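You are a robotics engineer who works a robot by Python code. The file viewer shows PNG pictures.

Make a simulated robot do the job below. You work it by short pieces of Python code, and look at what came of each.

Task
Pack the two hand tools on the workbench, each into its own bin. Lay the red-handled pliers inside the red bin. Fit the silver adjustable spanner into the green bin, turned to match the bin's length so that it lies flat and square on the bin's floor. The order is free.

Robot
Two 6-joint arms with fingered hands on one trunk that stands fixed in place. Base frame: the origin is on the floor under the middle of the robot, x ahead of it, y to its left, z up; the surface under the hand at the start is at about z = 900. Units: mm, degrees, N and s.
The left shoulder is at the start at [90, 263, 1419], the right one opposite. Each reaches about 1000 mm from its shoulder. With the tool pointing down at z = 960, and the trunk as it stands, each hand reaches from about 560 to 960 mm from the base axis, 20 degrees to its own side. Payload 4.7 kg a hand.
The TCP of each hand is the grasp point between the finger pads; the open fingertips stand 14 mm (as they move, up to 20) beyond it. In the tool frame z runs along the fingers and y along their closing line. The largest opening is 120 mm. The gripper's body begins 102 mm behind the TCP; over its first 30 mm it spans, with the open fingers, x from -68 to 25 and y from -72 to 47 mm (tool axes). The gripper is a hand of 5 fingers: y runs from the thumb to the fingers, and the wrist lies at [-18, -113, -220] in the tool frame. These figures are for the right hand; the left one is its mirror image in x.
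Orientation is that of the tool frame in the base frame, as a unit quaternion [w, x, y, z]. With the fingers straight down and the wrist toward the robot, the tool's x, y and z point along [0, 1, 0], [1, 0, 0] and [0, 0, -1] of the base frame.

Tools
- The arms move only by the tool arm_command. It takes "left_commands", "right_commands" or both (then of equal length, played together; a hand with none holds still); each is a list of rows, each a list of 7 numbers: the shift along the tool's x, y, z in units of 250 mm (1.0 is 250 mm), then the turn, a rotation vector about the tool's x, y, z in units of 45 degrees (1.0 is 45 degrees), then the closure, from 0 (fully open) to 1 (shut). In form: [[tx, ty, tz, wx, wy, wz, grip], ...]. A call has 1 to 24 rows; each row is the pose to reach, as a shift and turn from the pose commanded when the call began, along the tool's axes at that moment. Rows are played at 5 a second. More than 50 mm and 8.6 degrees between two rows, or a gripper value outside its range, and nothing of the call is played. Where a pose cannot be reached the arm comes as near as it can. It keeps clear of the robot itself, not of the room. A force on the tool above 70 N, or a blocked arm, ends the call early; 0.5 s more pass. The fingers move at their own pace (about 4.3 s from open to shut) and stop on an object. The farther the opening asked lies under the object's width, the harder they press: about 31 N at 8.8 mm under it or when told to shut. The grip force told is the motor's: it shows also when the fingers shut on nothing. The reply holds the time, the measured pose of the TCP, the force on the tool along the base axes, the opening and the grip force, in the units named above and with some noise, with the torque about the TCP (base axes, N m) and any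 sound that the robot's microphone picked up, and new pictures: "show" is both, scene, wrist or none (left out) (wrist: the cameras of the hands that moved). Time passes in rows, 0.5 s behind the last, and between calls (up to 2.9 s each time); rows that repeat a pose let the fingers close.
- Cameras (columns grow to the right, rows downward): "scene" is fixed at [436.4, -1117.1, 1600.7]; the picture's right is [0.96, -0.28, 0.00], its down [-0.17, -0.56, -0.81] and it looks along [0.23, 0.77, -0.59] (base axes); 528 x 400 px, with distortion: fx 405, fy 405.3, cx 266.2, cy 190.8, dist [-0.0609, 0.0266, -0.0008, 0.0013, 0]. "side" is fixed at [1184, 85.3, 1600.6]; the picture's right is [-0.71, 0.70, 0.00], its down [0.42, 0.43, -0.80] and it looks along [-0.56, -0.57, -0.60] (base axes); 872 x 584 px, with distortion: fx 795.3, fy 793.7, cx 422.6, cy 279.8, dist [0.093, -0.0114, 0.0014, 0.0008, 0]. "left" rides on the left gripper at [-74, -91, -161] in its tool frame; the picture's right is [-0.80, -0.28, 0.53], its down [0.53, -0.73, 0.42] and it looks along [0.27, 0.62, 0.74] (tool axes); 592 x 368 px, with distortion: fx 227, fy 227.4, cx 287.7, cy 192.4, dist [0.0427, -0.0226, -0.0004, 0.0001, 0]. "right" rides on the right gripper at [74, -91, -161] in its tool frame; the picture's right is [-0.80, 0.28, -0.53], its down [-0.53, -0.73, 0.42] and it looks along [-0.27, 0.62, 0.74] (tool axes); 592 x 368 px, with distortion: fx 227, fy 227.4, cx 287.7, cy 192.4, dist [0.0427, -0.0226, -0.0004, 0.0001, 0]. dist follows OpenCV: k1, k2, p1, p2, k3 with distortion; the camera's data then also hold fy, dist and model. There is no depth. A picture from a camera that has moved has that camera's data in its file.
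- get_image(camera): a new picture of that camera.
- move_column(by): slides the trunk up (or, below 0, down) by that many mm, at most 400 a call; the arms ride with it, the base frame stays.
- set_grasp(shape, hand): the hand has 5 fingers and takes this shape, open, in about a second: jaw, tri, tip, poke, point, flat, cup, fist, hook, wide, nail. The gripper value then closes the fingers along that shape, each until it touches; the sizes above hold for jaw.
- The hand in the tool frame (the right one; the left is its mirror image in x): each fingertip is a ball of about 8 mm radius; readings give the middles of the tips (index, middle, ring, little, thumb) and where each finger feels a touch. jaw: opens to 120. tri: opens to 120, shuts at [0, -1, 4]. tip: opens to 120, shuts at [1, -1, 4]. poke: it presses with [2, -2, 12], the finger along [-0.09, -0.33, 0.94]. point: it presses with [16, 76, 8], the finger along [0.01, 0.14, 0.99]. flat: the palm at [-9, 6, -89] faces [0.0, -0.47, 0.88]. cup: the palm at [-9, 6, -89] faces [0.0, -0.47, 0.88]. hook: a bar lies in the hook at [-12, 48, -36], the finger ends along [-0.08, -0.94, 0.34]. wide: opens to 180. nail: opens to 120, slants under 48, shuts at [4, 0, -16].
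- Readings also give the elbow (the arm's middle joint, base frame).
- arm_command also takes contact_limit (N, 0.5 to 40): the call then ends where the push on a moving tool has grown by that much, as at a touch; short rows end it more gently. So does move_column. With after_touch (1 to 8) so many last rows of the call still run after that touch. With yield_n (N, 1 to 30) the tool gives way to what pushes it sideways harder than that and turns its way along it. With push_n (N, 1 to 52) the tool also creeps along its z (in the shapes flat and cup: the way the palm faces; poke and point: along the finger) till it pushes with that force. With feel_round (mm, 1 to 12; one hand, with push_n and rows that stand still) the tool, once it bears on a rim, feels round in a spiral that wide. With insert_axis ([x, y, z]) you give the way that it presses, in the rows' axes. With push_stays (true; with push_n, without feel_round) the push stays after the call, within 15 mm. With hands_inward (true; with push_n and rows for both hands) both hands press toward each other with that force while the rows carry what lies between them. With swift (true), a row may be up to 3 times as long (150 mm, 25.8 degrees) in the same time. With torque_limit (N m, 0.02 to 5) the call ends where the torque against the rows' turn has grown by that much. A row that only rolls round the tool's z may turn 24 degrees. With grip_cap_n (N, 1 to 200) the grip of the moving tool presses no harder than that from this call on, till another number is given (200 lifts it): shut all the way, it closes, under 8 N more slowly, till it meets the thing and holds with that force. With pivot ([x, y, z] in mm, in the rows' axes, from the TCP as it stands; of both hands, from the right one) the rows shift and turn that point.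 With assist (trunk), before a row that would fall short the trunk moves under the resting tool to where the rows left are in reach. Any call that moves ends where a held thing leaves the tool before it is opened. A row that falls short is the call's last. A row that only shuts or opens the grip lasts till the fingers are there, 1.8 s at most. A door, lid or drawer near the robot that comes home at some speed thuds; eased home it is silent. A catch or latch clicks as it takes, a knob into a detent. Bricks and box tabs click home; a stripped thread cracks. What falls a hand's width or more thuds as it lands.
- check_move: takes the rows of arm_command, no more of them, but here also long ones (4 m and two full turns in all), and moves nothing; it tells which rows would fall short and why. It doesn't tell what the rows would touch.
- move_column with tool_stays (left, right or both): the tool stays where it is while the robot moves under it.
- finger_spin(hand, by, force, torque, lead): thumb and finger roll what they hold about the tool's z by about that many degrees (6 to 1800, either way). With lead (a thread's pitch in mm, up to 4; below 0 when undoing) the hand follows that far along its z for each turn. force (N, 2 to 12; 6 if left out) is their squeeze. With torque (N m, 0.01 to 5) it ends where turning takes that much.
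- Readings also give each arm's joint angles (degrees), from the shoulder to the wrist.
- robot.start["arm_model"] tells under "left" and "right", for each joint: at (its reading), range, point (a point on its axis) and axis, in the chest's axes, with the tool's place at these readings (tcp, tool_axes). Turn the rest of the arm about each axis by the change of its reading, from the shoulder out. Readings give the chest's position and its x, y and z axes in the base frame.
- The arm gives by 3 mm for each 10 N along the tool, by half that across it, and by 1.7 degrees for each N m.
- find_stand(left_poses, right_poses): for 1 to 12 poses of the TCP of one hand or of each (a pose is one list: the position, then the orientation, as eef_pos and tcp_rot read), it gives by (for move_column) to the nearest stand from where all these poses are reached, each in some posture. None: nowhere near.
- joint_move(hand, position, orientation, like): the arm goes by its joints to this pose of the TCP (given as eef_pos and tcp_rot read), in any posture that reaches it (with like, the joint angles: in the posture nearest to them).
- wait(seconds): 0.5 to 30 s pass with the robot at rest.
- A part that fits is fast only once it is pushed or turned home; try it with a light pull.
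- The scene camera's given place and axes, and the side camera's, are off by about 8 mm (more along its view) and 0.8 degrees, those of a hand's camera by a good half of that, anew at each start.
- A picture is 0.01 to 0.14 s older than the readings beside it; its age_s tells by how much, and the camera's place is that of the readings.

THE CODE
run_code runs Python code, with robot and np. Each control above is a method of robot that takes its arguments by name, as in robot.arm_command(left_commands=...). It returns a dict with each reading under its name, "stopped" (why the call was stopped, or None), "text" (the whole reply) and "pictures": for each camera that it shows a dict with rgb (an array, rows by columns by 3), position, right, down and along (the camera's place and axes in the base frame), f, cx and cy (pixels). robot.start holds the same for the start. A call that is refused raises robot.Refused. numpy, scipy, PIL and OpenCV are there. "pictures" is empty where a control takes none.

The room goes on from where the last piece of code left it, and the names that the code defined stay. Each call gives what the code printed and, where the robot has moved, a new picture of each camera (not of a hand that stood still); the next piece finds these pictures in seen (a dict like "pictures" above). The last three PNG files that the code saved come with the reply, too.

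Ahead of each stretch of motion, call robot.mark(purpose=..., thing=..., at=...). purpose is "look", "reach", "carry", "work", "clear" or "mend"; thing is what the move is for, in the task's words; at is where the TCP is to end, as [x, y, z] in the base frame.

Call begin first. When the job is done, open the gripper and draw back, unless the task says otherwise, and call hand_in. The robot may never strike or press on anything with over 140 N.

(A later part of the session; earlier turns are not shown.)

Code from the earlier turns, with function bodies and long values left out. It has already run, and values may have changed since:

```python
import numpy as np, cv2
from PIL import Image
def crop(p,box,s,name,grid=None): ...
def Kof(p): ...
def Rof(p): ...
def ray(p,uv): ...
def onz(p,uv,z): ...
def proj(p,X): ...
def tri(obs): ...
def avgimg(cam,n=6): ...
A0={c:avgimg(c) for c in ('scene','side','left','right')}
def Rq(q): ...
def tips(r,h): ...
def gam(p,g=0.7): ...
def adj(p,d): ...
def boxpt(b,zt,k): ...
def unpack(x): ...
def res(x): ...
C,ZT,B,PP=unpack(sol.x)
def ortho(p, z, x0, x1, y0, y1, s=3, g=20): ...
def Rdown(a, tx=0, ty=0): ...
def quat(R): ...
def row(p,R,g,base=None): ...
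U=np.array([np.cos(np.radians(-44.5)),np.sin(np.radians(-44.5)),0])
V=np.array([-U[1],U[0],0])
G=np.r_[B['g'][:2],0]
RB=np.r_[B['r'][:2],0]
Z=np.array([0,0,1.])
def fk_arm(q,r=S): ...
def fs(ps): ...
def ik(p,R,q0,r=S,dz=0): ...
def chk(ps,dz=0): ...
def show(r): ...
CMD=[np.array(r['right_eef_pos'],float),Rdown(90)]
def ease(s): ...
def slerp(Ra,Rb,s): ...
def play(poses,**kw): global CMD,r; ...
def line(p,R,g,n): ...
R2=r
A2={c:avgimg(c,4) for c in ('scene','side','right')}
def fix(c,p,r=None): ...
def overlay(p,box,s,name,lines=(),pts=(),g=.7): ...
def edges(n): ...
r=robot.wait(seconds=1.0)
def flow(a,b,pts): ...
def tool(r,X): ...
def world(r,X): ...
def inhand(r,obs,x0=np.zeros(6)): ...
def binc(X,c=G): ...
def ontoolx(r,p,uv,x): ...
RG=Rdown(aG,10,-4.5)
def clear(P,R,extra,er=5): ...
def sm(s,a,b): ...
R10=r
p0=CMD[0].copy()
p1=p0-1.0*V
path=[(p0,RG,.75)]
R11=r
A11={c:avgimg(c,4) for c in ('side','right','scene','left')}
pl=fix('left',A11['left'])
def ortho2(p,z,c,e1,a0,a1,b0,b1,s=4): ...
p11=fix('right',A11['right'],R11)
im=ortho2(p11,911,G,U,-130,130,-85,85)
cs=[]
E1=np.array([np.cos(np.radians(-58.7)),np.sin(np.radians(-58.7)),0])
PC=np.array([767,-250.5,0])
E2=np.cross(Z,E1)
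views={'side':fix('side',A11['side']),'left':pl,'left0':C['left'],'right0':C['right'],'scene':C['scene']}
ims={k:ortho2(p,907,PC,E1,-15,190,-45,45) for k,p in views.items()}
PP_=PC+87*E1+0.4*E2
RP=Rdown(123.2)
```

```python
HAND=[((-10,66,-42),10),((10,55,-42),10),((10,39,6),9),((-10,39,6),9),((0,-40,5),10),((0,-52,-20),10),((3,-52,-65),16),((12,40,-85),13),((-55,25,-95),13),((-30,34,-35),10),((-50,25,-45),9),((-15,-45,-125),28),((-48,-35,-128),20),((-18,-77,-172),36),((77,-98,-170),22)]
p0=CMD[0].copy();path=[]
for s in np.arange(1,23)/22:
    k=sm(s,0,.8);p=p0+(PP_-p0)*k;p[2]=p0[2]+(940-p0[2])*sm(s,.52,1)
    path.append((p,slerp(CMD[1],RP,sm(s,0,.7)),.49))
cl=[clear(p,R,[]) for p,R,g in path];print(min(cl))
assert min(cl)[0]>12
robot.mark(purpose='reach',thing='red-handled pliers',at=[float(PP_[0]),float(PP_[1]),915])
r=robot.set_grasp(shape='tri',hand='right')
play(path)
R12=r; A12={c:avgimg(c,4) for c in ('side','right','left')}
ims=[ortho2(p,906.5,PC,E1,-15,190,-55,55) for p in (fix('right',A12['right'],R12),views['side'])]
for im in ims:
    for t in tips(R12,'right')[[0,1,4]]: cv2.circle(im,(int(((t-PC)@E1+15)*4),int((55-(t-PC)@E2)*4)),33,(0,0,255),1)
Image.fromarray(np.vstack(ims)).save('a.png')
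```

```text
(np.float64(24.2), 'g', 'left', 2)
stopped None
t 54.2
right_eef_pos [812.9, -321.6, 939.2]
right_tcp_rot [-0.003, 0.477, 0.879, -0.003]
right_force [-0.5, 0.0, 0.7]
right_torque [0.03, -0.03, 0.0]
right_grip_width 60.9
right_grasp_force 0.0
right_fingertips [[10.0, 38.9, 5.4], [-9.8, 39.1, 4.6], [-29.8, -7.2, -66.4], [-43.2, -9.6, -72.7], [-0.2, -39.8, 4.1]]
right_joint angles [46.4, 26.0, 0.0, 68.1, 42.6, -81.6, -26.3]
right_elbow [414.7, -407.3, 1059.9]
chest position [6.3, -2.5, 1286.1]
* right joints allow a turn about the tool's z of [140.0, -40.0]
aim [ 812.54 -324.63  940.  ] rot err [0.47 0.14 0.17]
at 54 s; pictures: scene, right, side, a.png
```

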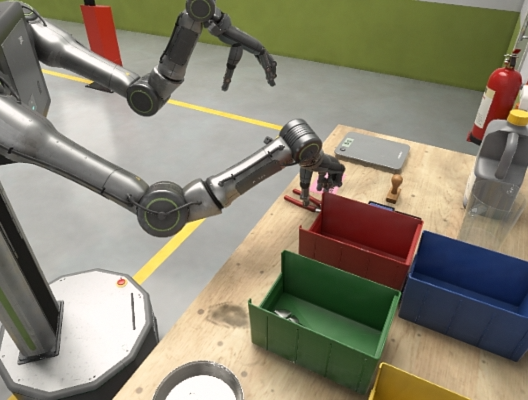

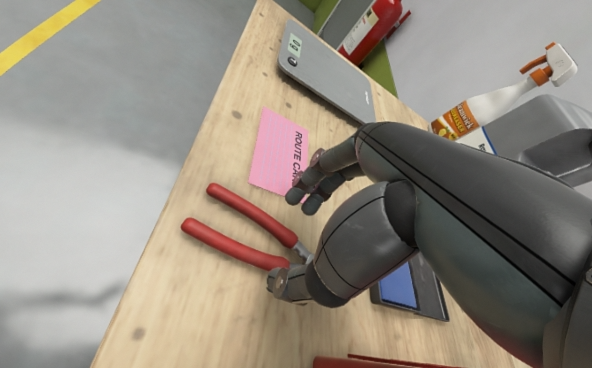

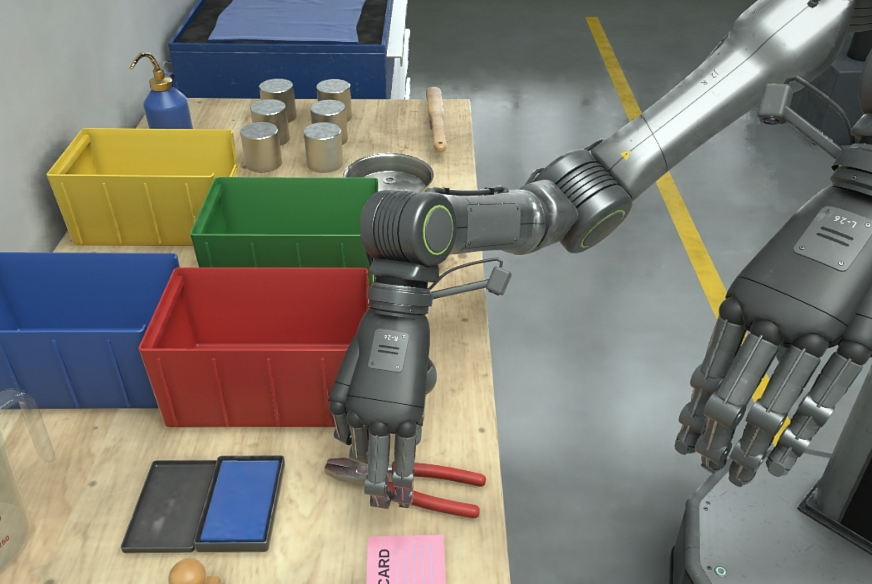

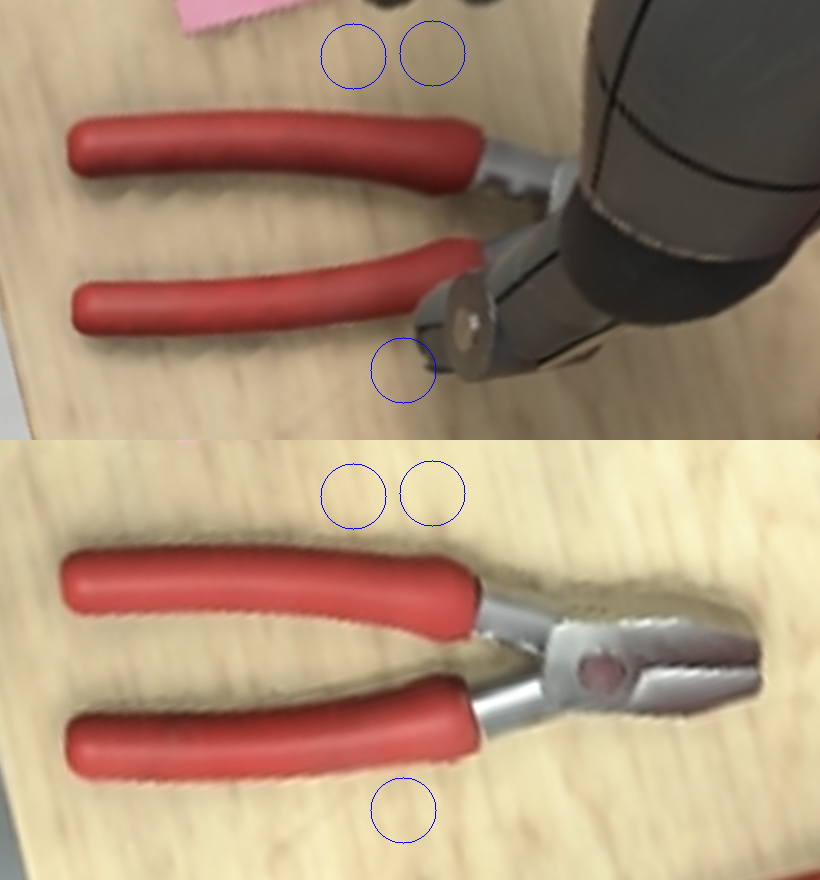

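```python
CMD=[np.array(R12['right_eef_pos'],float),Rq(R12['right_tcp_rot'])]
PP_=PC+87.7*E1+0.9*E2;RP=Rdown(122.5,-.8,.5)
play(line(PP_+917*Z,RP,.53,5))
play([(CMD[0],CMD[1],.53)]*4+[(CMD[0],CMD[1],1.0)]*3,push_n=5,grip_cap_n=12)
R13=r; A13={c:avgimg(c,4) for c in ('side','right','left')}
crop(gam(A13['right']),(160,140,380,320),5,'a.png',20)
crop(gam(A13['left']),(430,60,592,210),6,'b.png',20);print(tips(r,'right'))
```

```text
stopped None
t 56.1
right_eef_pos [812.9, -325.9, 916.6]
right_tcp_rot [0.002, 0.479, 0.878, 0.013]
right_force [-0.4, -0.1, 0.1]
right_torque [-0.03, -0.03, 0.01]
right_grip_width 56.6
right_grasp_force 0.1
right_fingertips [[9.2, 37.1, 5.4], [-9.6, 37.7, 5.0], [-29.8, -7.2, -66.4], [-42.8, -8.4, -73.6], [0.3, -37.4, 4.2]]
right_joint angles [44.5, 25.9, 0.0, 67.0, 43.7, -77.7, -27.7]
right_elbow [406.7, -409.6, 1045.5]
chest position [6.2, -2.5, 1286.1]
* right joints allow a turn about the tool's z of [140.0, -40.0]
aim [ 813.33 -324.97  917.  ] rot err [-0.61  0.02 -0.27]
stopped None
t 59.2
right_eef_pos [814.1, -326.6, 914.8]
right_tcp_rot [0.001, 0.48, 0.877, 0.011]
right_force [-0.3, -0.4, 4.9]
right_torque [-0.06, 0.14, -0.06]
right_grip_width 40.2
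right_grasp_force 12.0
right_fingertips [[9.8, 27.0, 5.0], [-10.0, 25.5, 4.8], [-30.0, -7.2, -76.7], [-44.3, -6.5, -83.3], [-0.2, -34.3, 3.9]]
right_joint angles [44.7, 25.7, 0.0, 66.2, 43.4, -77.4, -28.0]
right_elbow [404.2, -408.1, 1044.9]
chest position [5.1, -2.1, 1285.8]
* left_mean force [0.0, 0.04, 0.05]
* right_mean force [-0.76, -0.56, 4.15]
* right_touch [[11.0, 20.9, 5.9], [-7.7, 19.5, 6.4], None, None, [1.9, -30.4, 7.6]]
* right joints allow a turn about the tool's z of [140.0, -40.0]
aim [ 814.1 -326.6  914.8] rot err [-0.36  0.01 -0.12]
[[ 831.62 -303.71  910.43]
 [ 841.03 -321.2   910.43]
 [ 823.26 -357.15  991.07]
 [ 831.48 -368.94  997.56]
 [ 785.37 -345.18  910.2 ]]
at 59 s; pictures: scene, right, side, a.png, b.png
```

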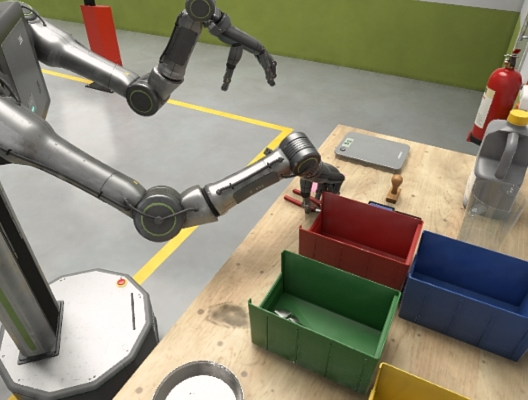

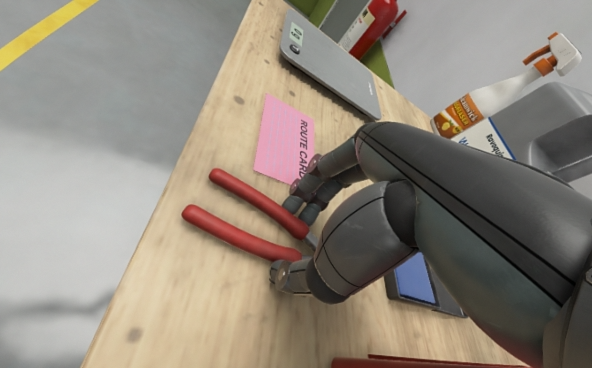

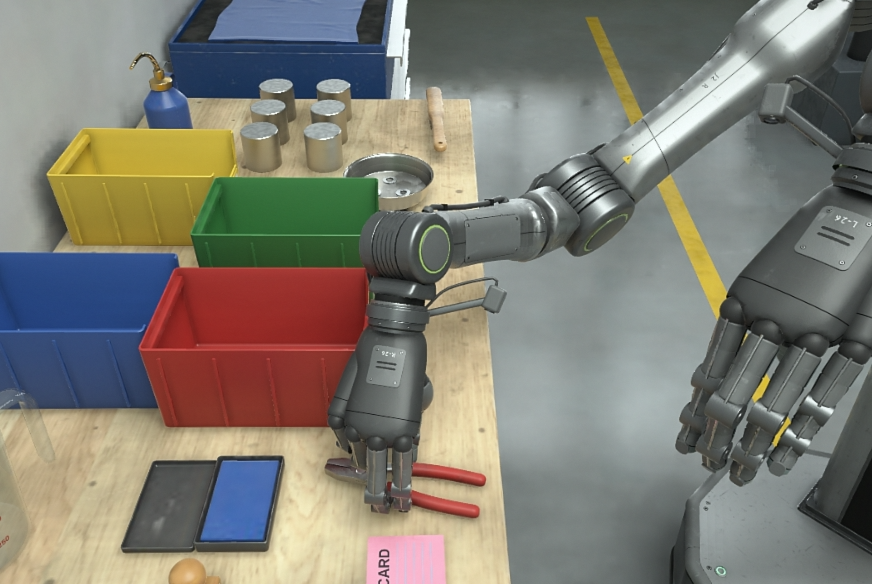

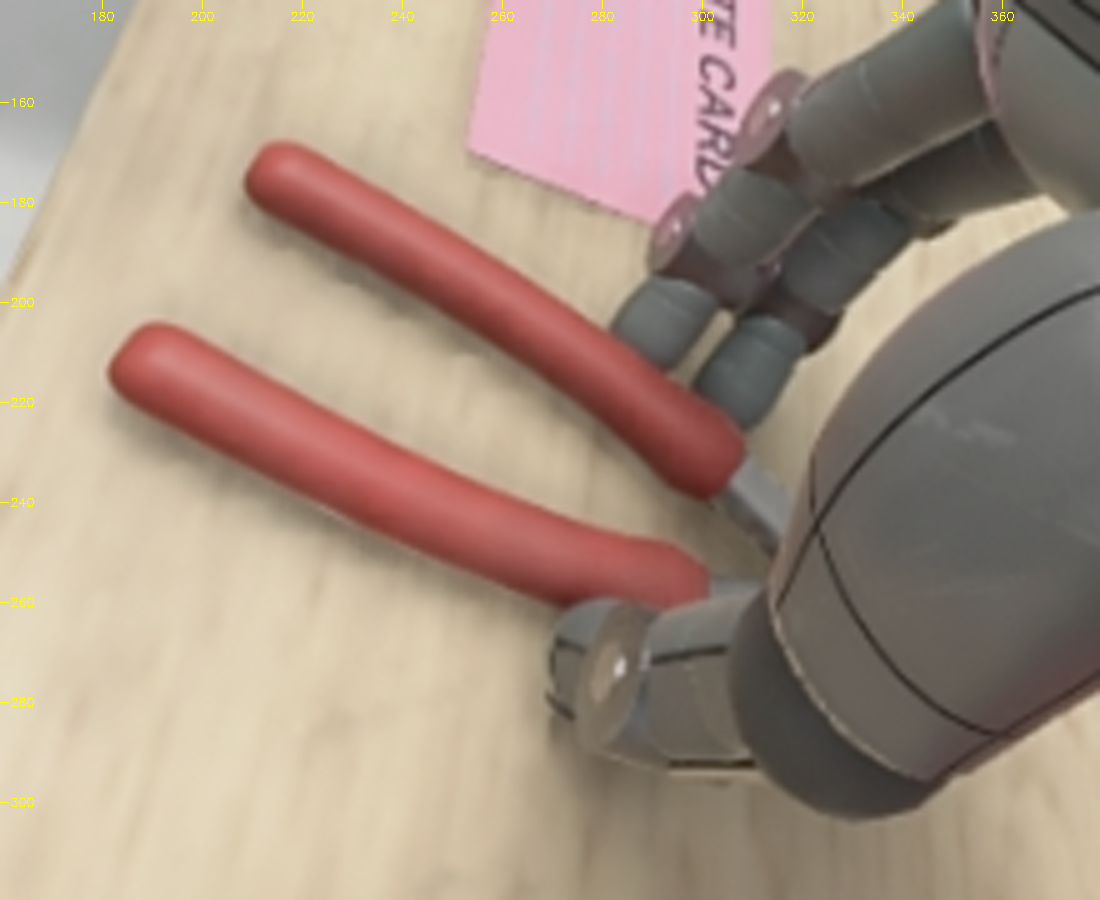

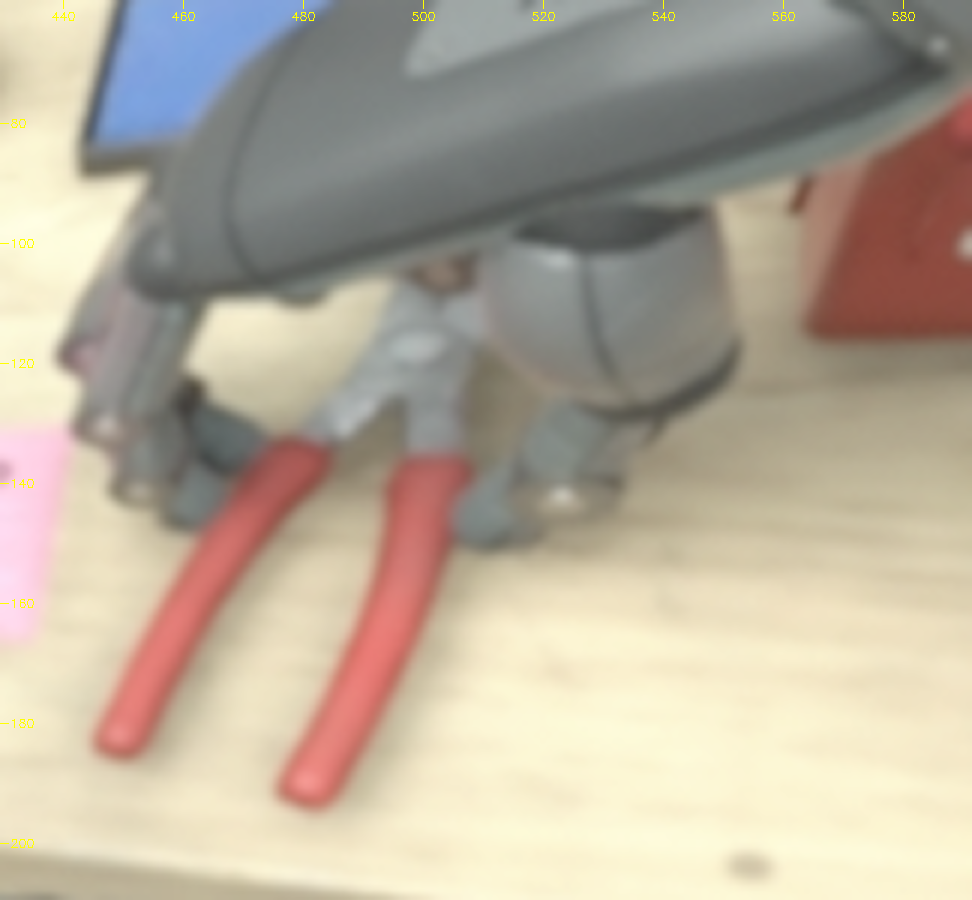

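```python
PR=RB-13*U-11*V
robot.mark(purpose='carry',thing='red-handled pliers',at=[float(PR[0]),float(PR[1]),920])
p0=CMD[0].copy()
play([(p0+Z*h,CMD[1],1.0) for h in (2,7,14,22,30,37,40)])
R14=r; A14={c:avgimg(c,4) for c in ('side','right','left')}
crop(gam(A14['right']),(160,140,380,320),5,'a.png',20)
crop(gam(A14['side']),(300,400,510,530),5,'b.png',20);
```

```text
stopped None
t 61.0
right_eef_pos [813.9, -326.5, 950.6]
right_tcp_rot [0.001, 0.48, 0.877, 0.014]
right_force [0.3, -0.3, -2.5]
right_torque [-0.04, 0.01, -0.03]
right_grip_width 39.2
right_grasp_force 11.9
right_fingertips [[10.5, 27.4, 4.4], [-10.0, 25.5, 4.8], [-29.8, -4.8, -77.2], [-43.8, -6.0, -84.5], [-0.9, -31.9, 4.1]]
right_joint angles [46.2, 27.1, 0.0, 69.4, 44.3, -81.1, -25.4]
right_elbow [410.7, -411.3, 1059.7]
chest position [7.1, -2.2, 1286.6]
* right_touch [[11.1, 21.9, 5.3], [-8.1, 20.5, 5.6], None, None, [0.6, -26.1, 5.8]]
* right joints allow a turn about the tool's z of [140.0, -50.0]
aim [ 814.1 -326.6  954.8] rot err [-0.66  0.17 -0.12]
at 61 s; pictures: scene, right, side, a.png, b.png
```

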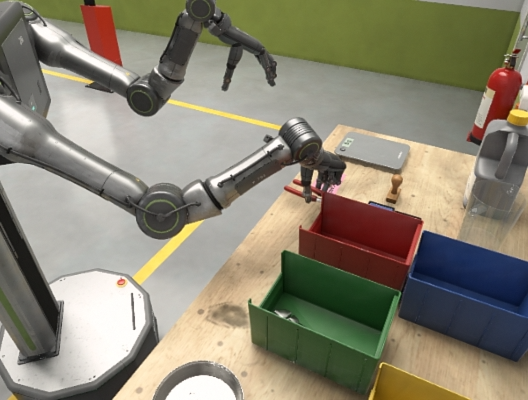

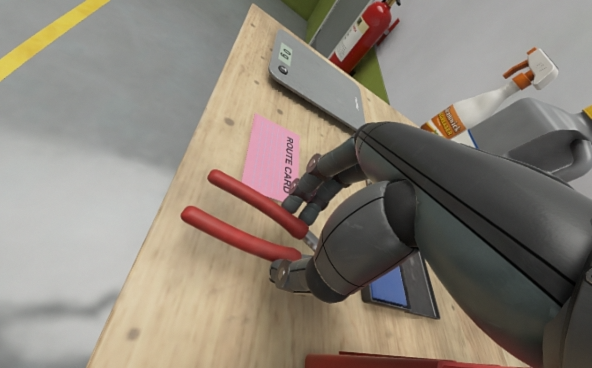

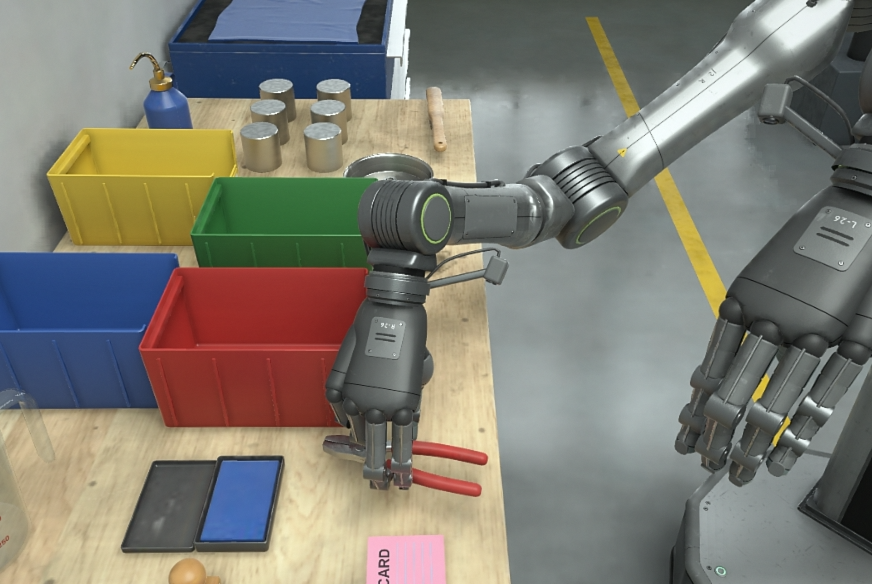

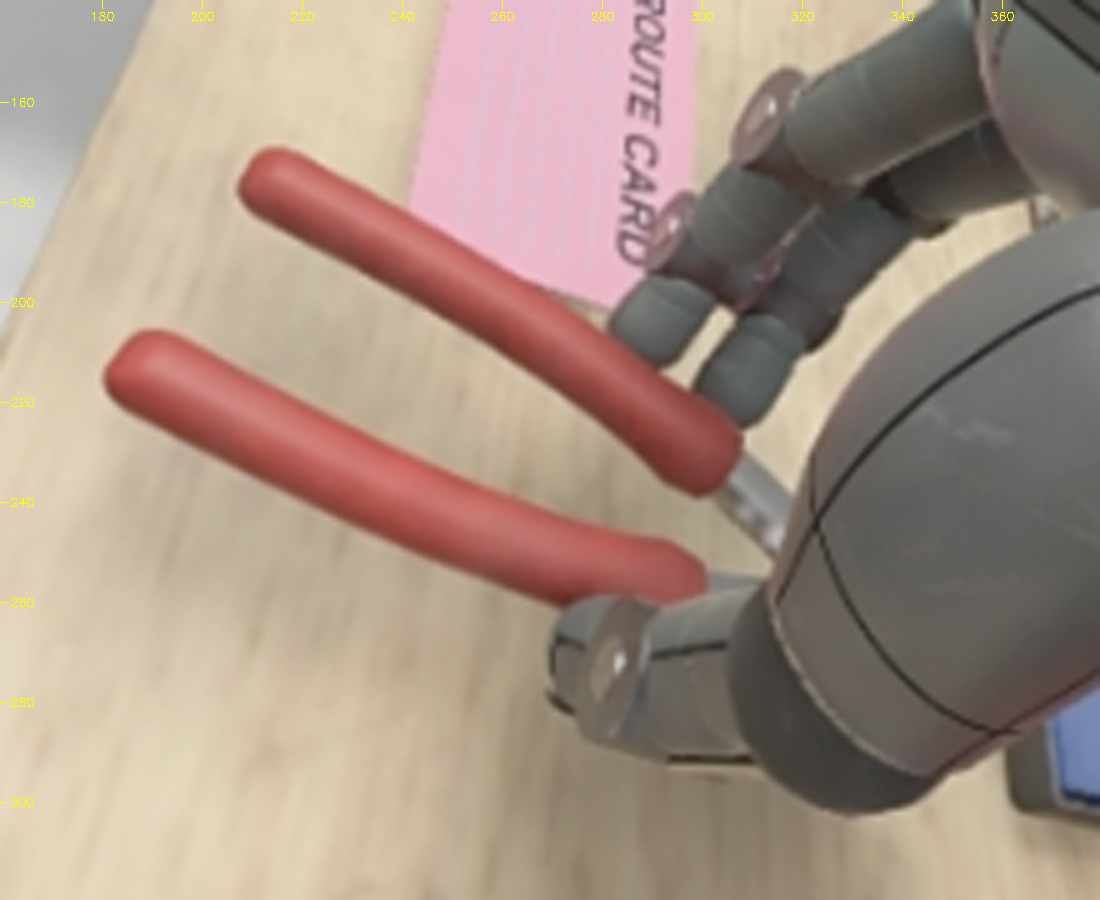

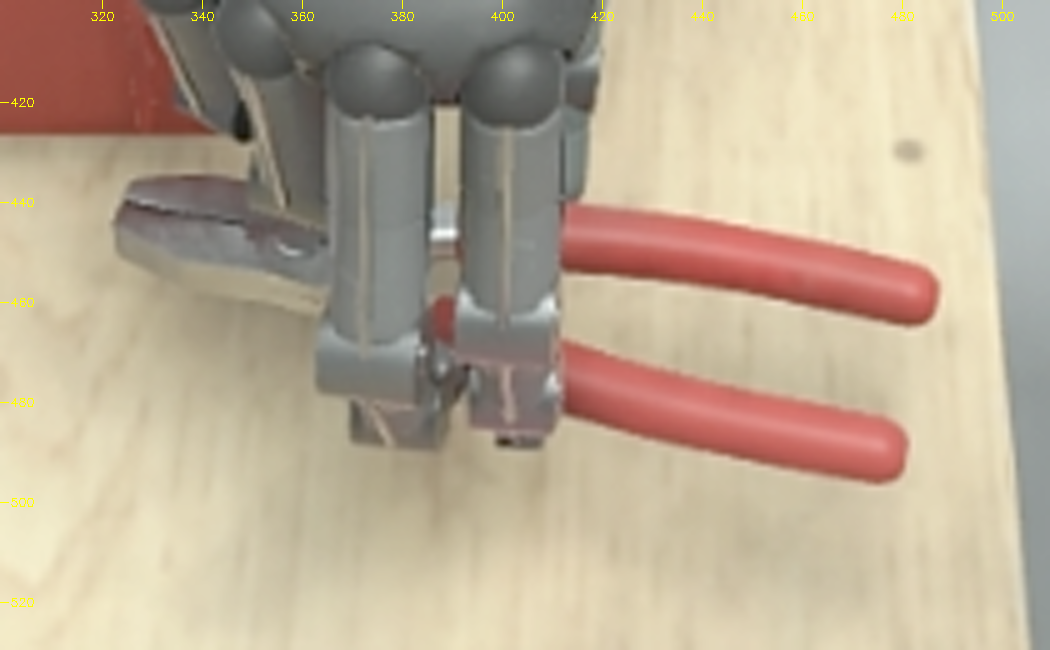

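```python
pL=fix('left',A13['left'])
for n,uv,x in [('mid PIP outer',(439,118),-10),('thumb base',(553,118),0),('thumb IP',(533.5,142),8)]: print(n,ontoolx(R13,pL,uv,x))
def handm(d): return [((-12,57+d,-40),10),((10,44+d,-41),10),((10,27+d,5),9),((-10,26+d,5),9),((0,-32-d,4),10),((0,-44-d,-20),10),((3,-48-d/2,-65),16),((12,40,-85),13),((-55,25,-95),13),((-30,34,-35),10),((-50,25,-45),9),((-15,-45,-125),28),((-48,-35,-128),20),((-18,-77,-172),36),((77,-98,-170),22)]
HAND=handm(0)
PLI=np.array([[83,18,7],[83,-23,7],[40,19,7],[40,-23,7],[0,15,7],[0,-19,7],[-40,-2,7],[-60,6,7],[-60,-10,7],[-82,-2,7]])
CMD=[np.array(R14['right_eef_pos'],float),Rq(R14['right_tcp_rot'])]
RR=Rdown(126,6,-2);PR=RB-11*U-7*V
p0=CMD[0].copy();path=[]
for s in np.arange(1,25)/24:
    k=sm(s,.2,.9);p=p0+(PR-p0)*k;p[2]=p0[2]+(1063-p0[2])*sm(s,0,.4)-38*sm(s,.72,1)
    path.append((p,slerp(CMD[1],RR,sm(s,.2,.9)),1.0))
print([clear(p,R,PLI,7)[0] for p,R,g in path])
for z in (1000,980,960,940,920): print(z,clear(PR+z*Z,RR,PLI,7))
HAND=handm(5)
for dv in (-3,0,3): print(dv,clear(PR+dv*V+920*Z,RR,[],7))
print([binc(PR+RR@x,RB) for x in PLI[[0,1,-1]]])
print(robot.check_move(right_commands=[row(*x) for x in path[1:]]+[row(PR+914*Z,RR,1)])['text'])
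print(ik(PR+919*Z,RR,np.array(R10['right_joint angles']),R14))
```

```text
mid PIP outer [-10.    73.06 -25.47]
thumb base [  0.   -57.71 -62.58]
thumb IP [  8.   -50.56 -20.83]
[np.float64(44.9), np.float64(50.6), np.float64(50.8), np.float64(50.3), np.float64(49.6), np.float64(46.8), np.float64(42.8), np.float64(40.2), np.float64(36.9), np.float64(31.1), np.float64(26.4), np.float64(26.0), np.float64(26.1), np.float64(24.8), np.float64(23.6), np.float64(24.6), np.float64(22.9), np.float64(26.8), np.float64(31.3), np.float64(35.4), np.float64(28.2), np.float64(24.9), np.float64(23.8), np.float64(23.7)]
1000 (np.float64(13.8), 'r', 'left', 0)
980 (np.float64(9.2), 'r', 'front', 16)
960 (np.float64(7.5), 'r', 'front', 16)
940 (np.float64(6.9), 'r', 'front', 16)
920 (np.float64(6.2), 'r', 'front', 16)
-3 (np.float64(3.4), 'r', 'right', 6)
0 (np.float64(3.9), 'r', 'left', 0)
3 (np.float64(0.9), 'r', 'left', 0)
[array([-89.73,  23.43, -11.73]), array([-96.53, -16.77,  -7.45]), array([ 69.64, -23.1 ,  -3.89])]
every row is in reach
right fingertips at the last pose, as now bent (base frame): [[824.0, -523.0, 908.0], [836.0, -540.0, 910.0], [828.0, -567.0, 996.0], [836.0, -578.0, 1002.0], [783.0, -567.0, 916.0]]
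(array([ 59.34,  40.02,  -0.  ,  21.89,  53.87, -72.5 , -63.05]), np.float64(2.899078291708634e-13))
at 61 s; pictures: scene, side
```

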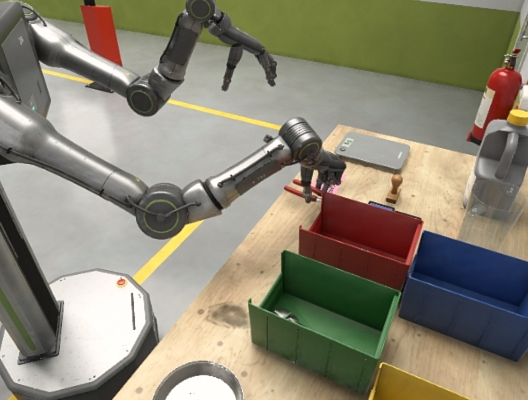

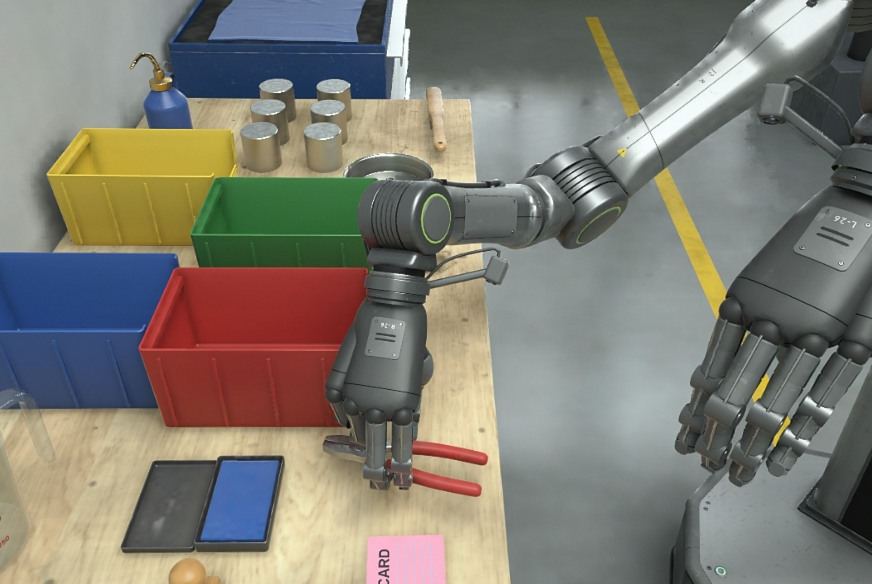

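```python
HAND=handm(0)
RR=Rdown(125.5,6,-3);PR=RB-10.5*U-9*V
p0=CMD[0].copy();path=[]
for s in np.arange(1,25)/24:
    k=sm(s,.2,.9);p=p0+(PR-p0)*k;p[2]=p0[2]+(1063-p0[2])*sm(s,0,.4)-48*sm(s,.7,1)
    path.append((p,slerp(CMD[1],RR,sm(s,.2,.9)),1.0))
m=min(clear(p,R,PLI,7) for p,R,g in path);print(m);assert m[0]>12
robot.mark(purpose='carry',thing='red-handled pliers',at=[float(PR[0]),float(PR[1]),920])
play(path);print(binc(r['right_eef_pos'],RB))
R15=r; A15={c:avgimg(c,4) for c in ('side','right','scene')}
overlay(fix('right',A15['right'],R15),(60,30,460,368),3,'a.png',edges('r'),list(world(R15,PLI)))
overlay(fix('scene',A15['scene']),(270,130,440,300),6,'b.png',edges('r'),list(world(R15,[h[0] for h in HAND])))
```

```text
(np.float64(17.7), 'r', 'right', 5)
stopped None
t 66.4
right_eef_pos [808.4, -550.0, 1017.0]
right_tcp_rot [0.001, 0.458, 0.887, -0.062]
right_force [0.2, -0.4, -2.9]
right_torque [-0.01, 0.03, -0.02]
right_grip_width 39.1
right_grasp_force 11.8
right_fingertips [[11.3, 28.3, 5.0], [-10.0, 25.5, 4.8], [-29.8, -4.8, -77.2], [-43.8, -6.0, -84.5], [-0.9, -31.9, 4.1]]
right_joint angles [58.1, 43.8, 0.0, 41.2, 52.6, -84.7, -50.3]
right_elbow [431.2, -497.6, 1186.0]
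chest position [8.2, -3.4, 1286.0]
* right_touch [[11.0, 22.0, 6.0], [-7.8, 20.7, 5.7], None, None, [0.8, -26.4, 6.8]]
* right joints allow a turn about the tool's z of [130.0, -10.0]
aim [ 807.97 -549.03 1015.  ] rot err [ 0.27 -0.35  0.13]
[  -9.51   -9.39 1017.  ]
at 66 s; pictures: scene, right, side, a.png, b.png
```

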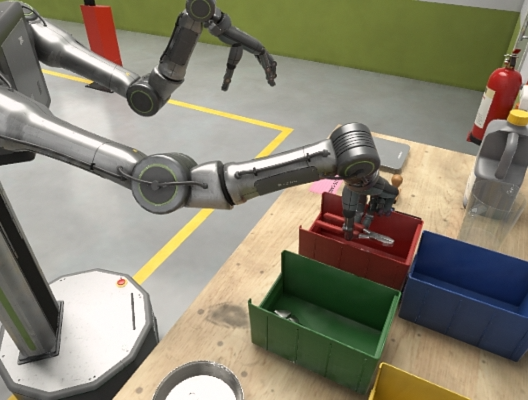

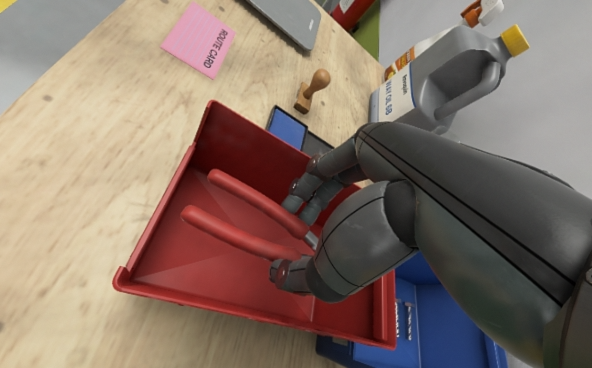

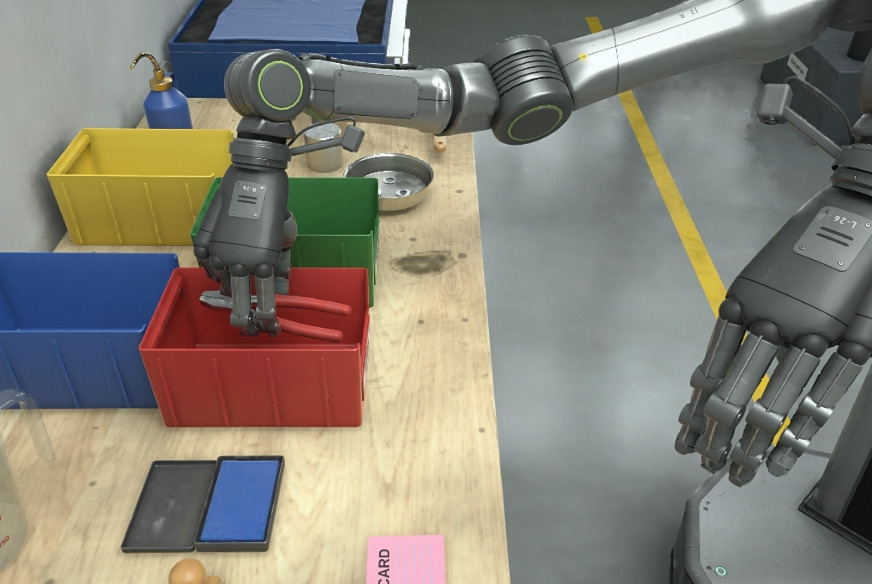

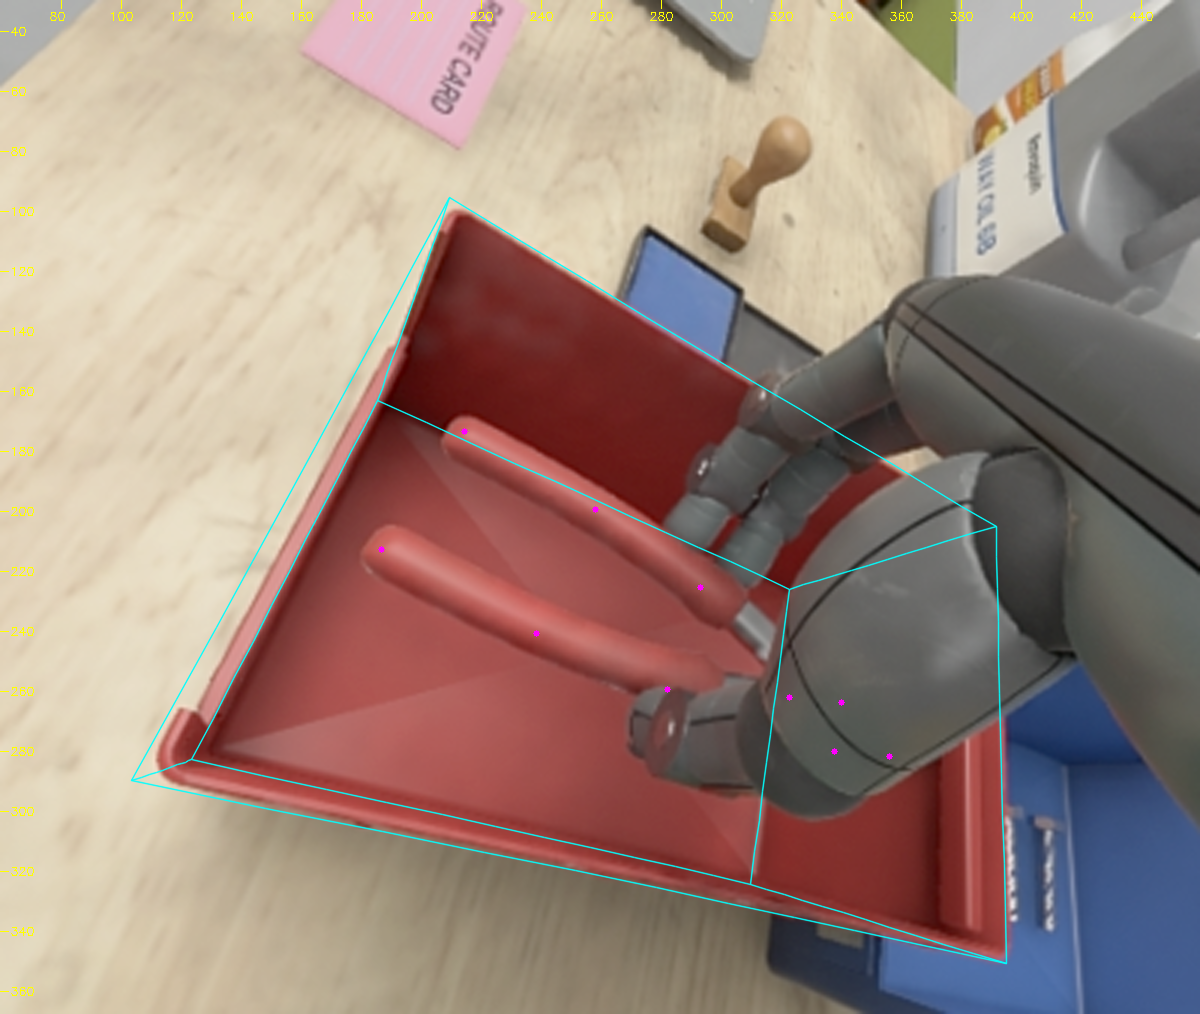

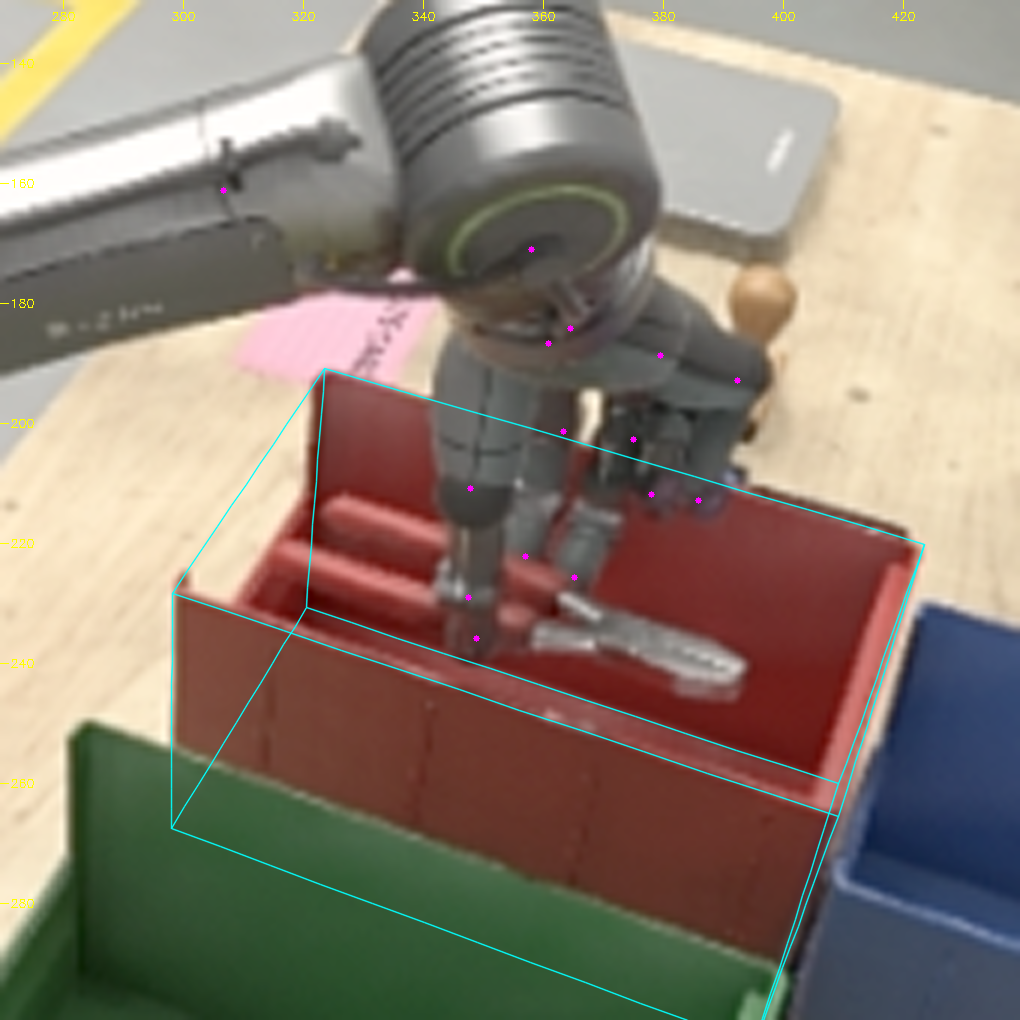

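```python
CMD=[np.array(R15['right_eef_pos'],float),Rq(R15['right_tcp_rot'])]
p0=CMD[0].copy();p1=RB-9.5*U-8.5*V+919*Z
path=[(p0+(p1-p0)*s,CMD[1],1.0) for s in np.arange(1,15)/14]
t=robot.check_move(right_commands=[row(*x) for x in path])['text'];print(t);assert t.startswith('every')
play(path,contact_limit=3.5);print(binc(r['right_eef_pos'],RB))
R16=r; A16={c:avgimg(c,4) for c in ('side','right','scene')}
overlay(fix('right',A16['right'],R16),(60,0,500,368),2.5,'a.png',edges('r'),list(world(R16,PLI)),.6)
```

```text
every row is in reach
right fingertips at the last pose, as now bent (base frame): [[825.0, -523.0, 911.0], [836.0, -541.0, 913.0], [827.0, -566.0, 999.0], [835.0, -577.0, 1006.0], [782.0, -567.0, 919.0]]
stopped stopped in row 14 (right hand): the force on the tool changed by as much as was asked; the commanded pose now lies on the row's line, as far along as the tool got
t 71.3
right_eef_pos [810.5, -547.9, 923.1]
right_tcp_rot [-0.002, 0.456, 0.888, -0.06]
right_force [0.7, -1.8, -1.3]
right_torque [0.06, 0.0, 0.02]
right_grip_width 39.1
right_grasp_force 12.3
right_fingertips [[10.8, 27.6, 5.0], [-10.0, 25.5, 4.8], [-29.8, -4.8, -77.2], [-43.8, -6.0, -84.5], [0.6, -33.3, 4.0]]
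right_joint angles [55.4, 40.2, 0.0, 32.2, 52.8, -75.0, -57.3]
right_elbow [431.0, -482.7, 1157.3]
chest position [8.1, -3.2, 1286.0]
* right_touch [[11.8, 22.2, 7.2], [-7.7, 20.0, 6.2], None, None, [0.3, -26.8, 6.2]]
* right joints allow a turn about the tool's z of [130.0, 0.0]
* stopped in row 14 (right hand) the force on the tool changed by as much as was asked; the commanded pose now lies on the row's line, as far along as the tool got
aim [ 810.5 -547.9  923.1] rot err [-0.05  0.4  -0.28]
[ -9.49  -6.42 923.1 ]
at 71 s; pictures: scene, right, side, a.png
```

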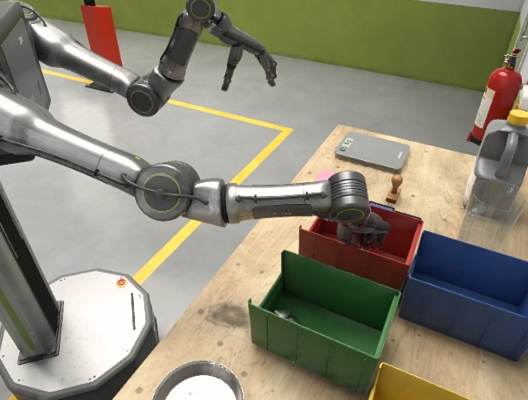

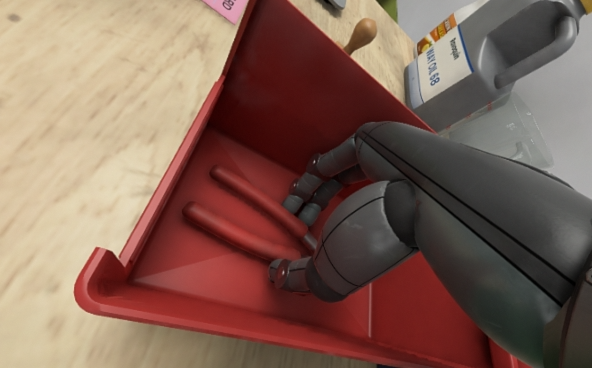

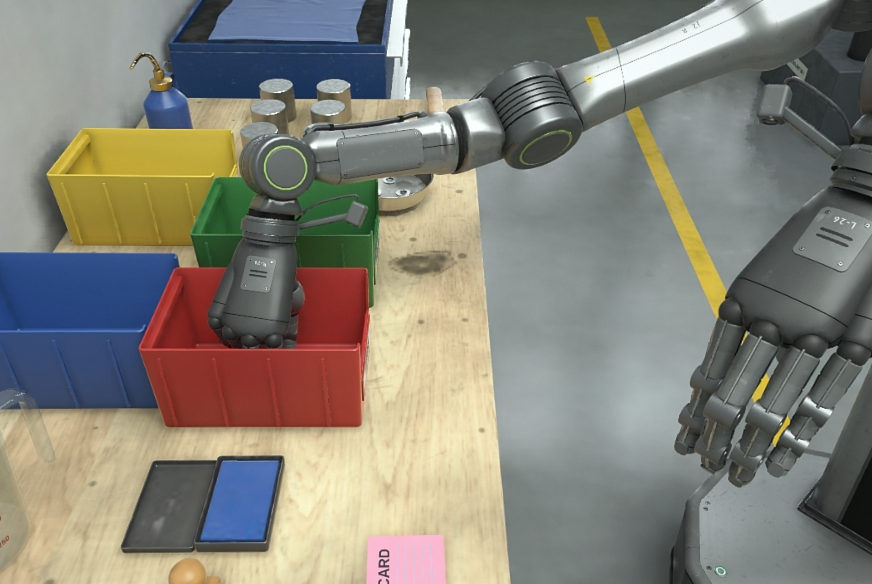

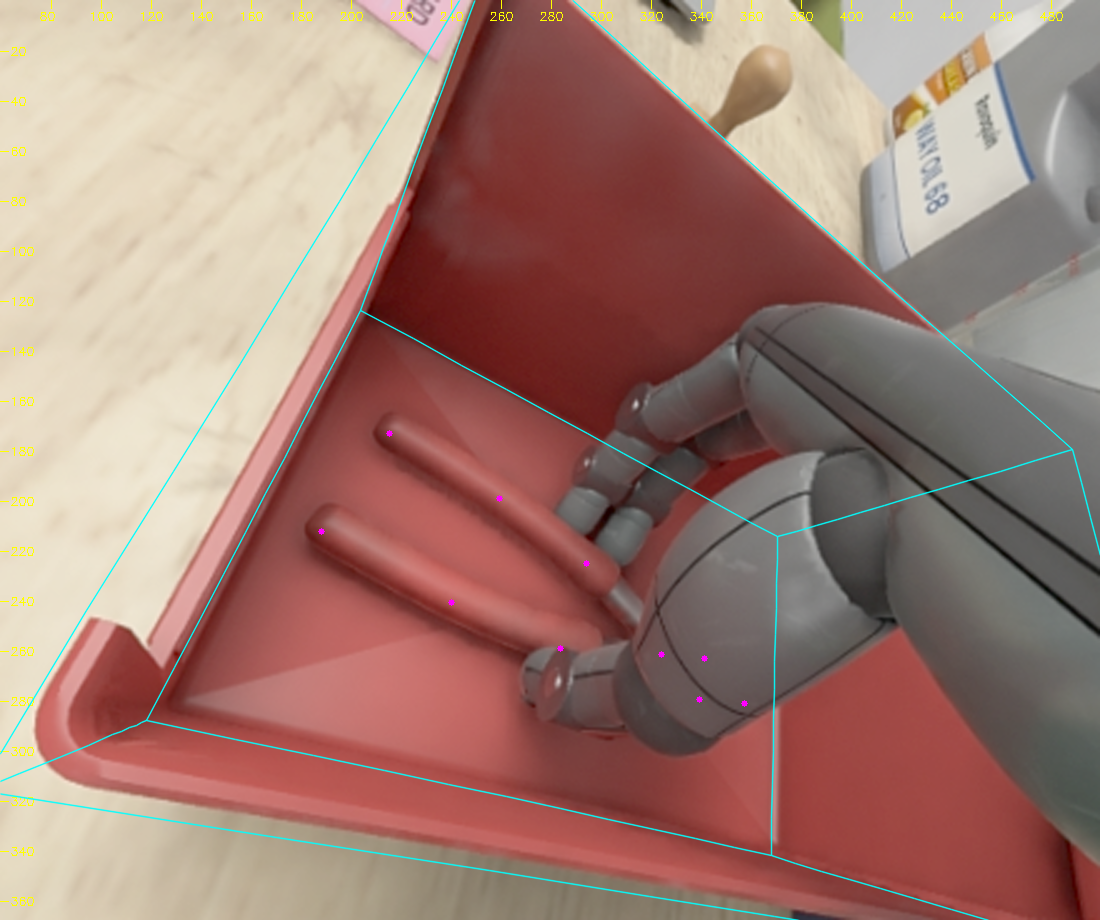

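```python
CMD=[np.array(R16['right_eef_pos'],float),Rq(R16['right_tcp_rot'])]
p0=CMD[0]-1.8*V-0.8*Z;pe=RB-85*U-15*V+1145*Z
robot.mark(purpose='clear',thing='red-handled pliers',at=[float(x) for x in pe])
path=[(p0,CMD[1],.555),(p0,CMD[1],.55)]
for s in np.arange(1,20)/19:
    p=p0+(pe-p0)*sm(s,.5,1);p[2]=p0[2]+(pe[2]-p0[2])*ease(s)**1.15
    path.append((p,CMD[1],.55 if p[2]<1045 else 0.0))
HAND=handm(5);print([clear(p,R,[])[0] for p,R,g in path])
t=robot.check_move(right_commands=[row(*x) for x in path])['text'];assert t.startswith('every'),t
play(path)
R17=r; A17={c:avgimg(c,4) for c in ('side','right','scene','left')}
p17=fix('right',A17['right'],R17)
overlay(p17,(100,80,460,368),3,'a.png',edges('r'),[],.6)
d=[np.clip(np.abs(A17[c]['rgb'].astype(int)-A0[c]['rgb'])*3,0,255).astype(np.uint8) for c in ('side','scene')]
Image.fromarray(np.hstack([d[0],cv2.resize(d[1],(771,584))])).save('b.png')
crop(gam(A17['scene']),(230,170,440,400),5,'c.png',20);
```

```text
[np.float64(5.1), np.float64(5.1), np.float64(5.1), np.float64(5.3), np.float64(5.5), np.float64(5.7), np.float64(6.1), np.float64(6.6), np.float64(7.1), np.float64(8.5), np.float64(14.1), np.float64(18.8), np.float64(28.1), np.float64(42.1), np.float64(57.2), np.float64(72.0), np.float64(85.4), np.float64(96.9), np.float64(105.7), np.float64(111.3), np.float64(113.3)]
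stopped None
t 76.8
right_eef_pos [748.4, -501.0, 1143.2]
right_tcp_rot [0.001, 0.457, 0.887, -0.062]
right_force [-0.2, -0.5, -0.7]
right_torque [-0.01, 0.02, 0.02]
right_grip_width 115.0
right_grasp_force 0.1
right_fingertips [[10.8, 66.9, 5.3], [-11.0, 68.2, 4.6], [-30.5, -7.8, -65.4], [-42.7, -10.0, -74.1], [-0.2, -68.2, 2.3]]
right_joint angles [55.5, 49.0, 0.0, 70.0, 58.9, -101.4, -29.5]
right_elbow [408.1, -533.4, 1187.9]
chest position [7.7, -3.1, 1286.1]
* right joints allow a turn about the tool's z of [80.0, -50.0]
aim [ 750.63 -501.09 1145.  ] rot err [ 0.05 -0.4   0.18]
at 77 s; pictures: scene, right, side, a.png, b.png, c.png
```

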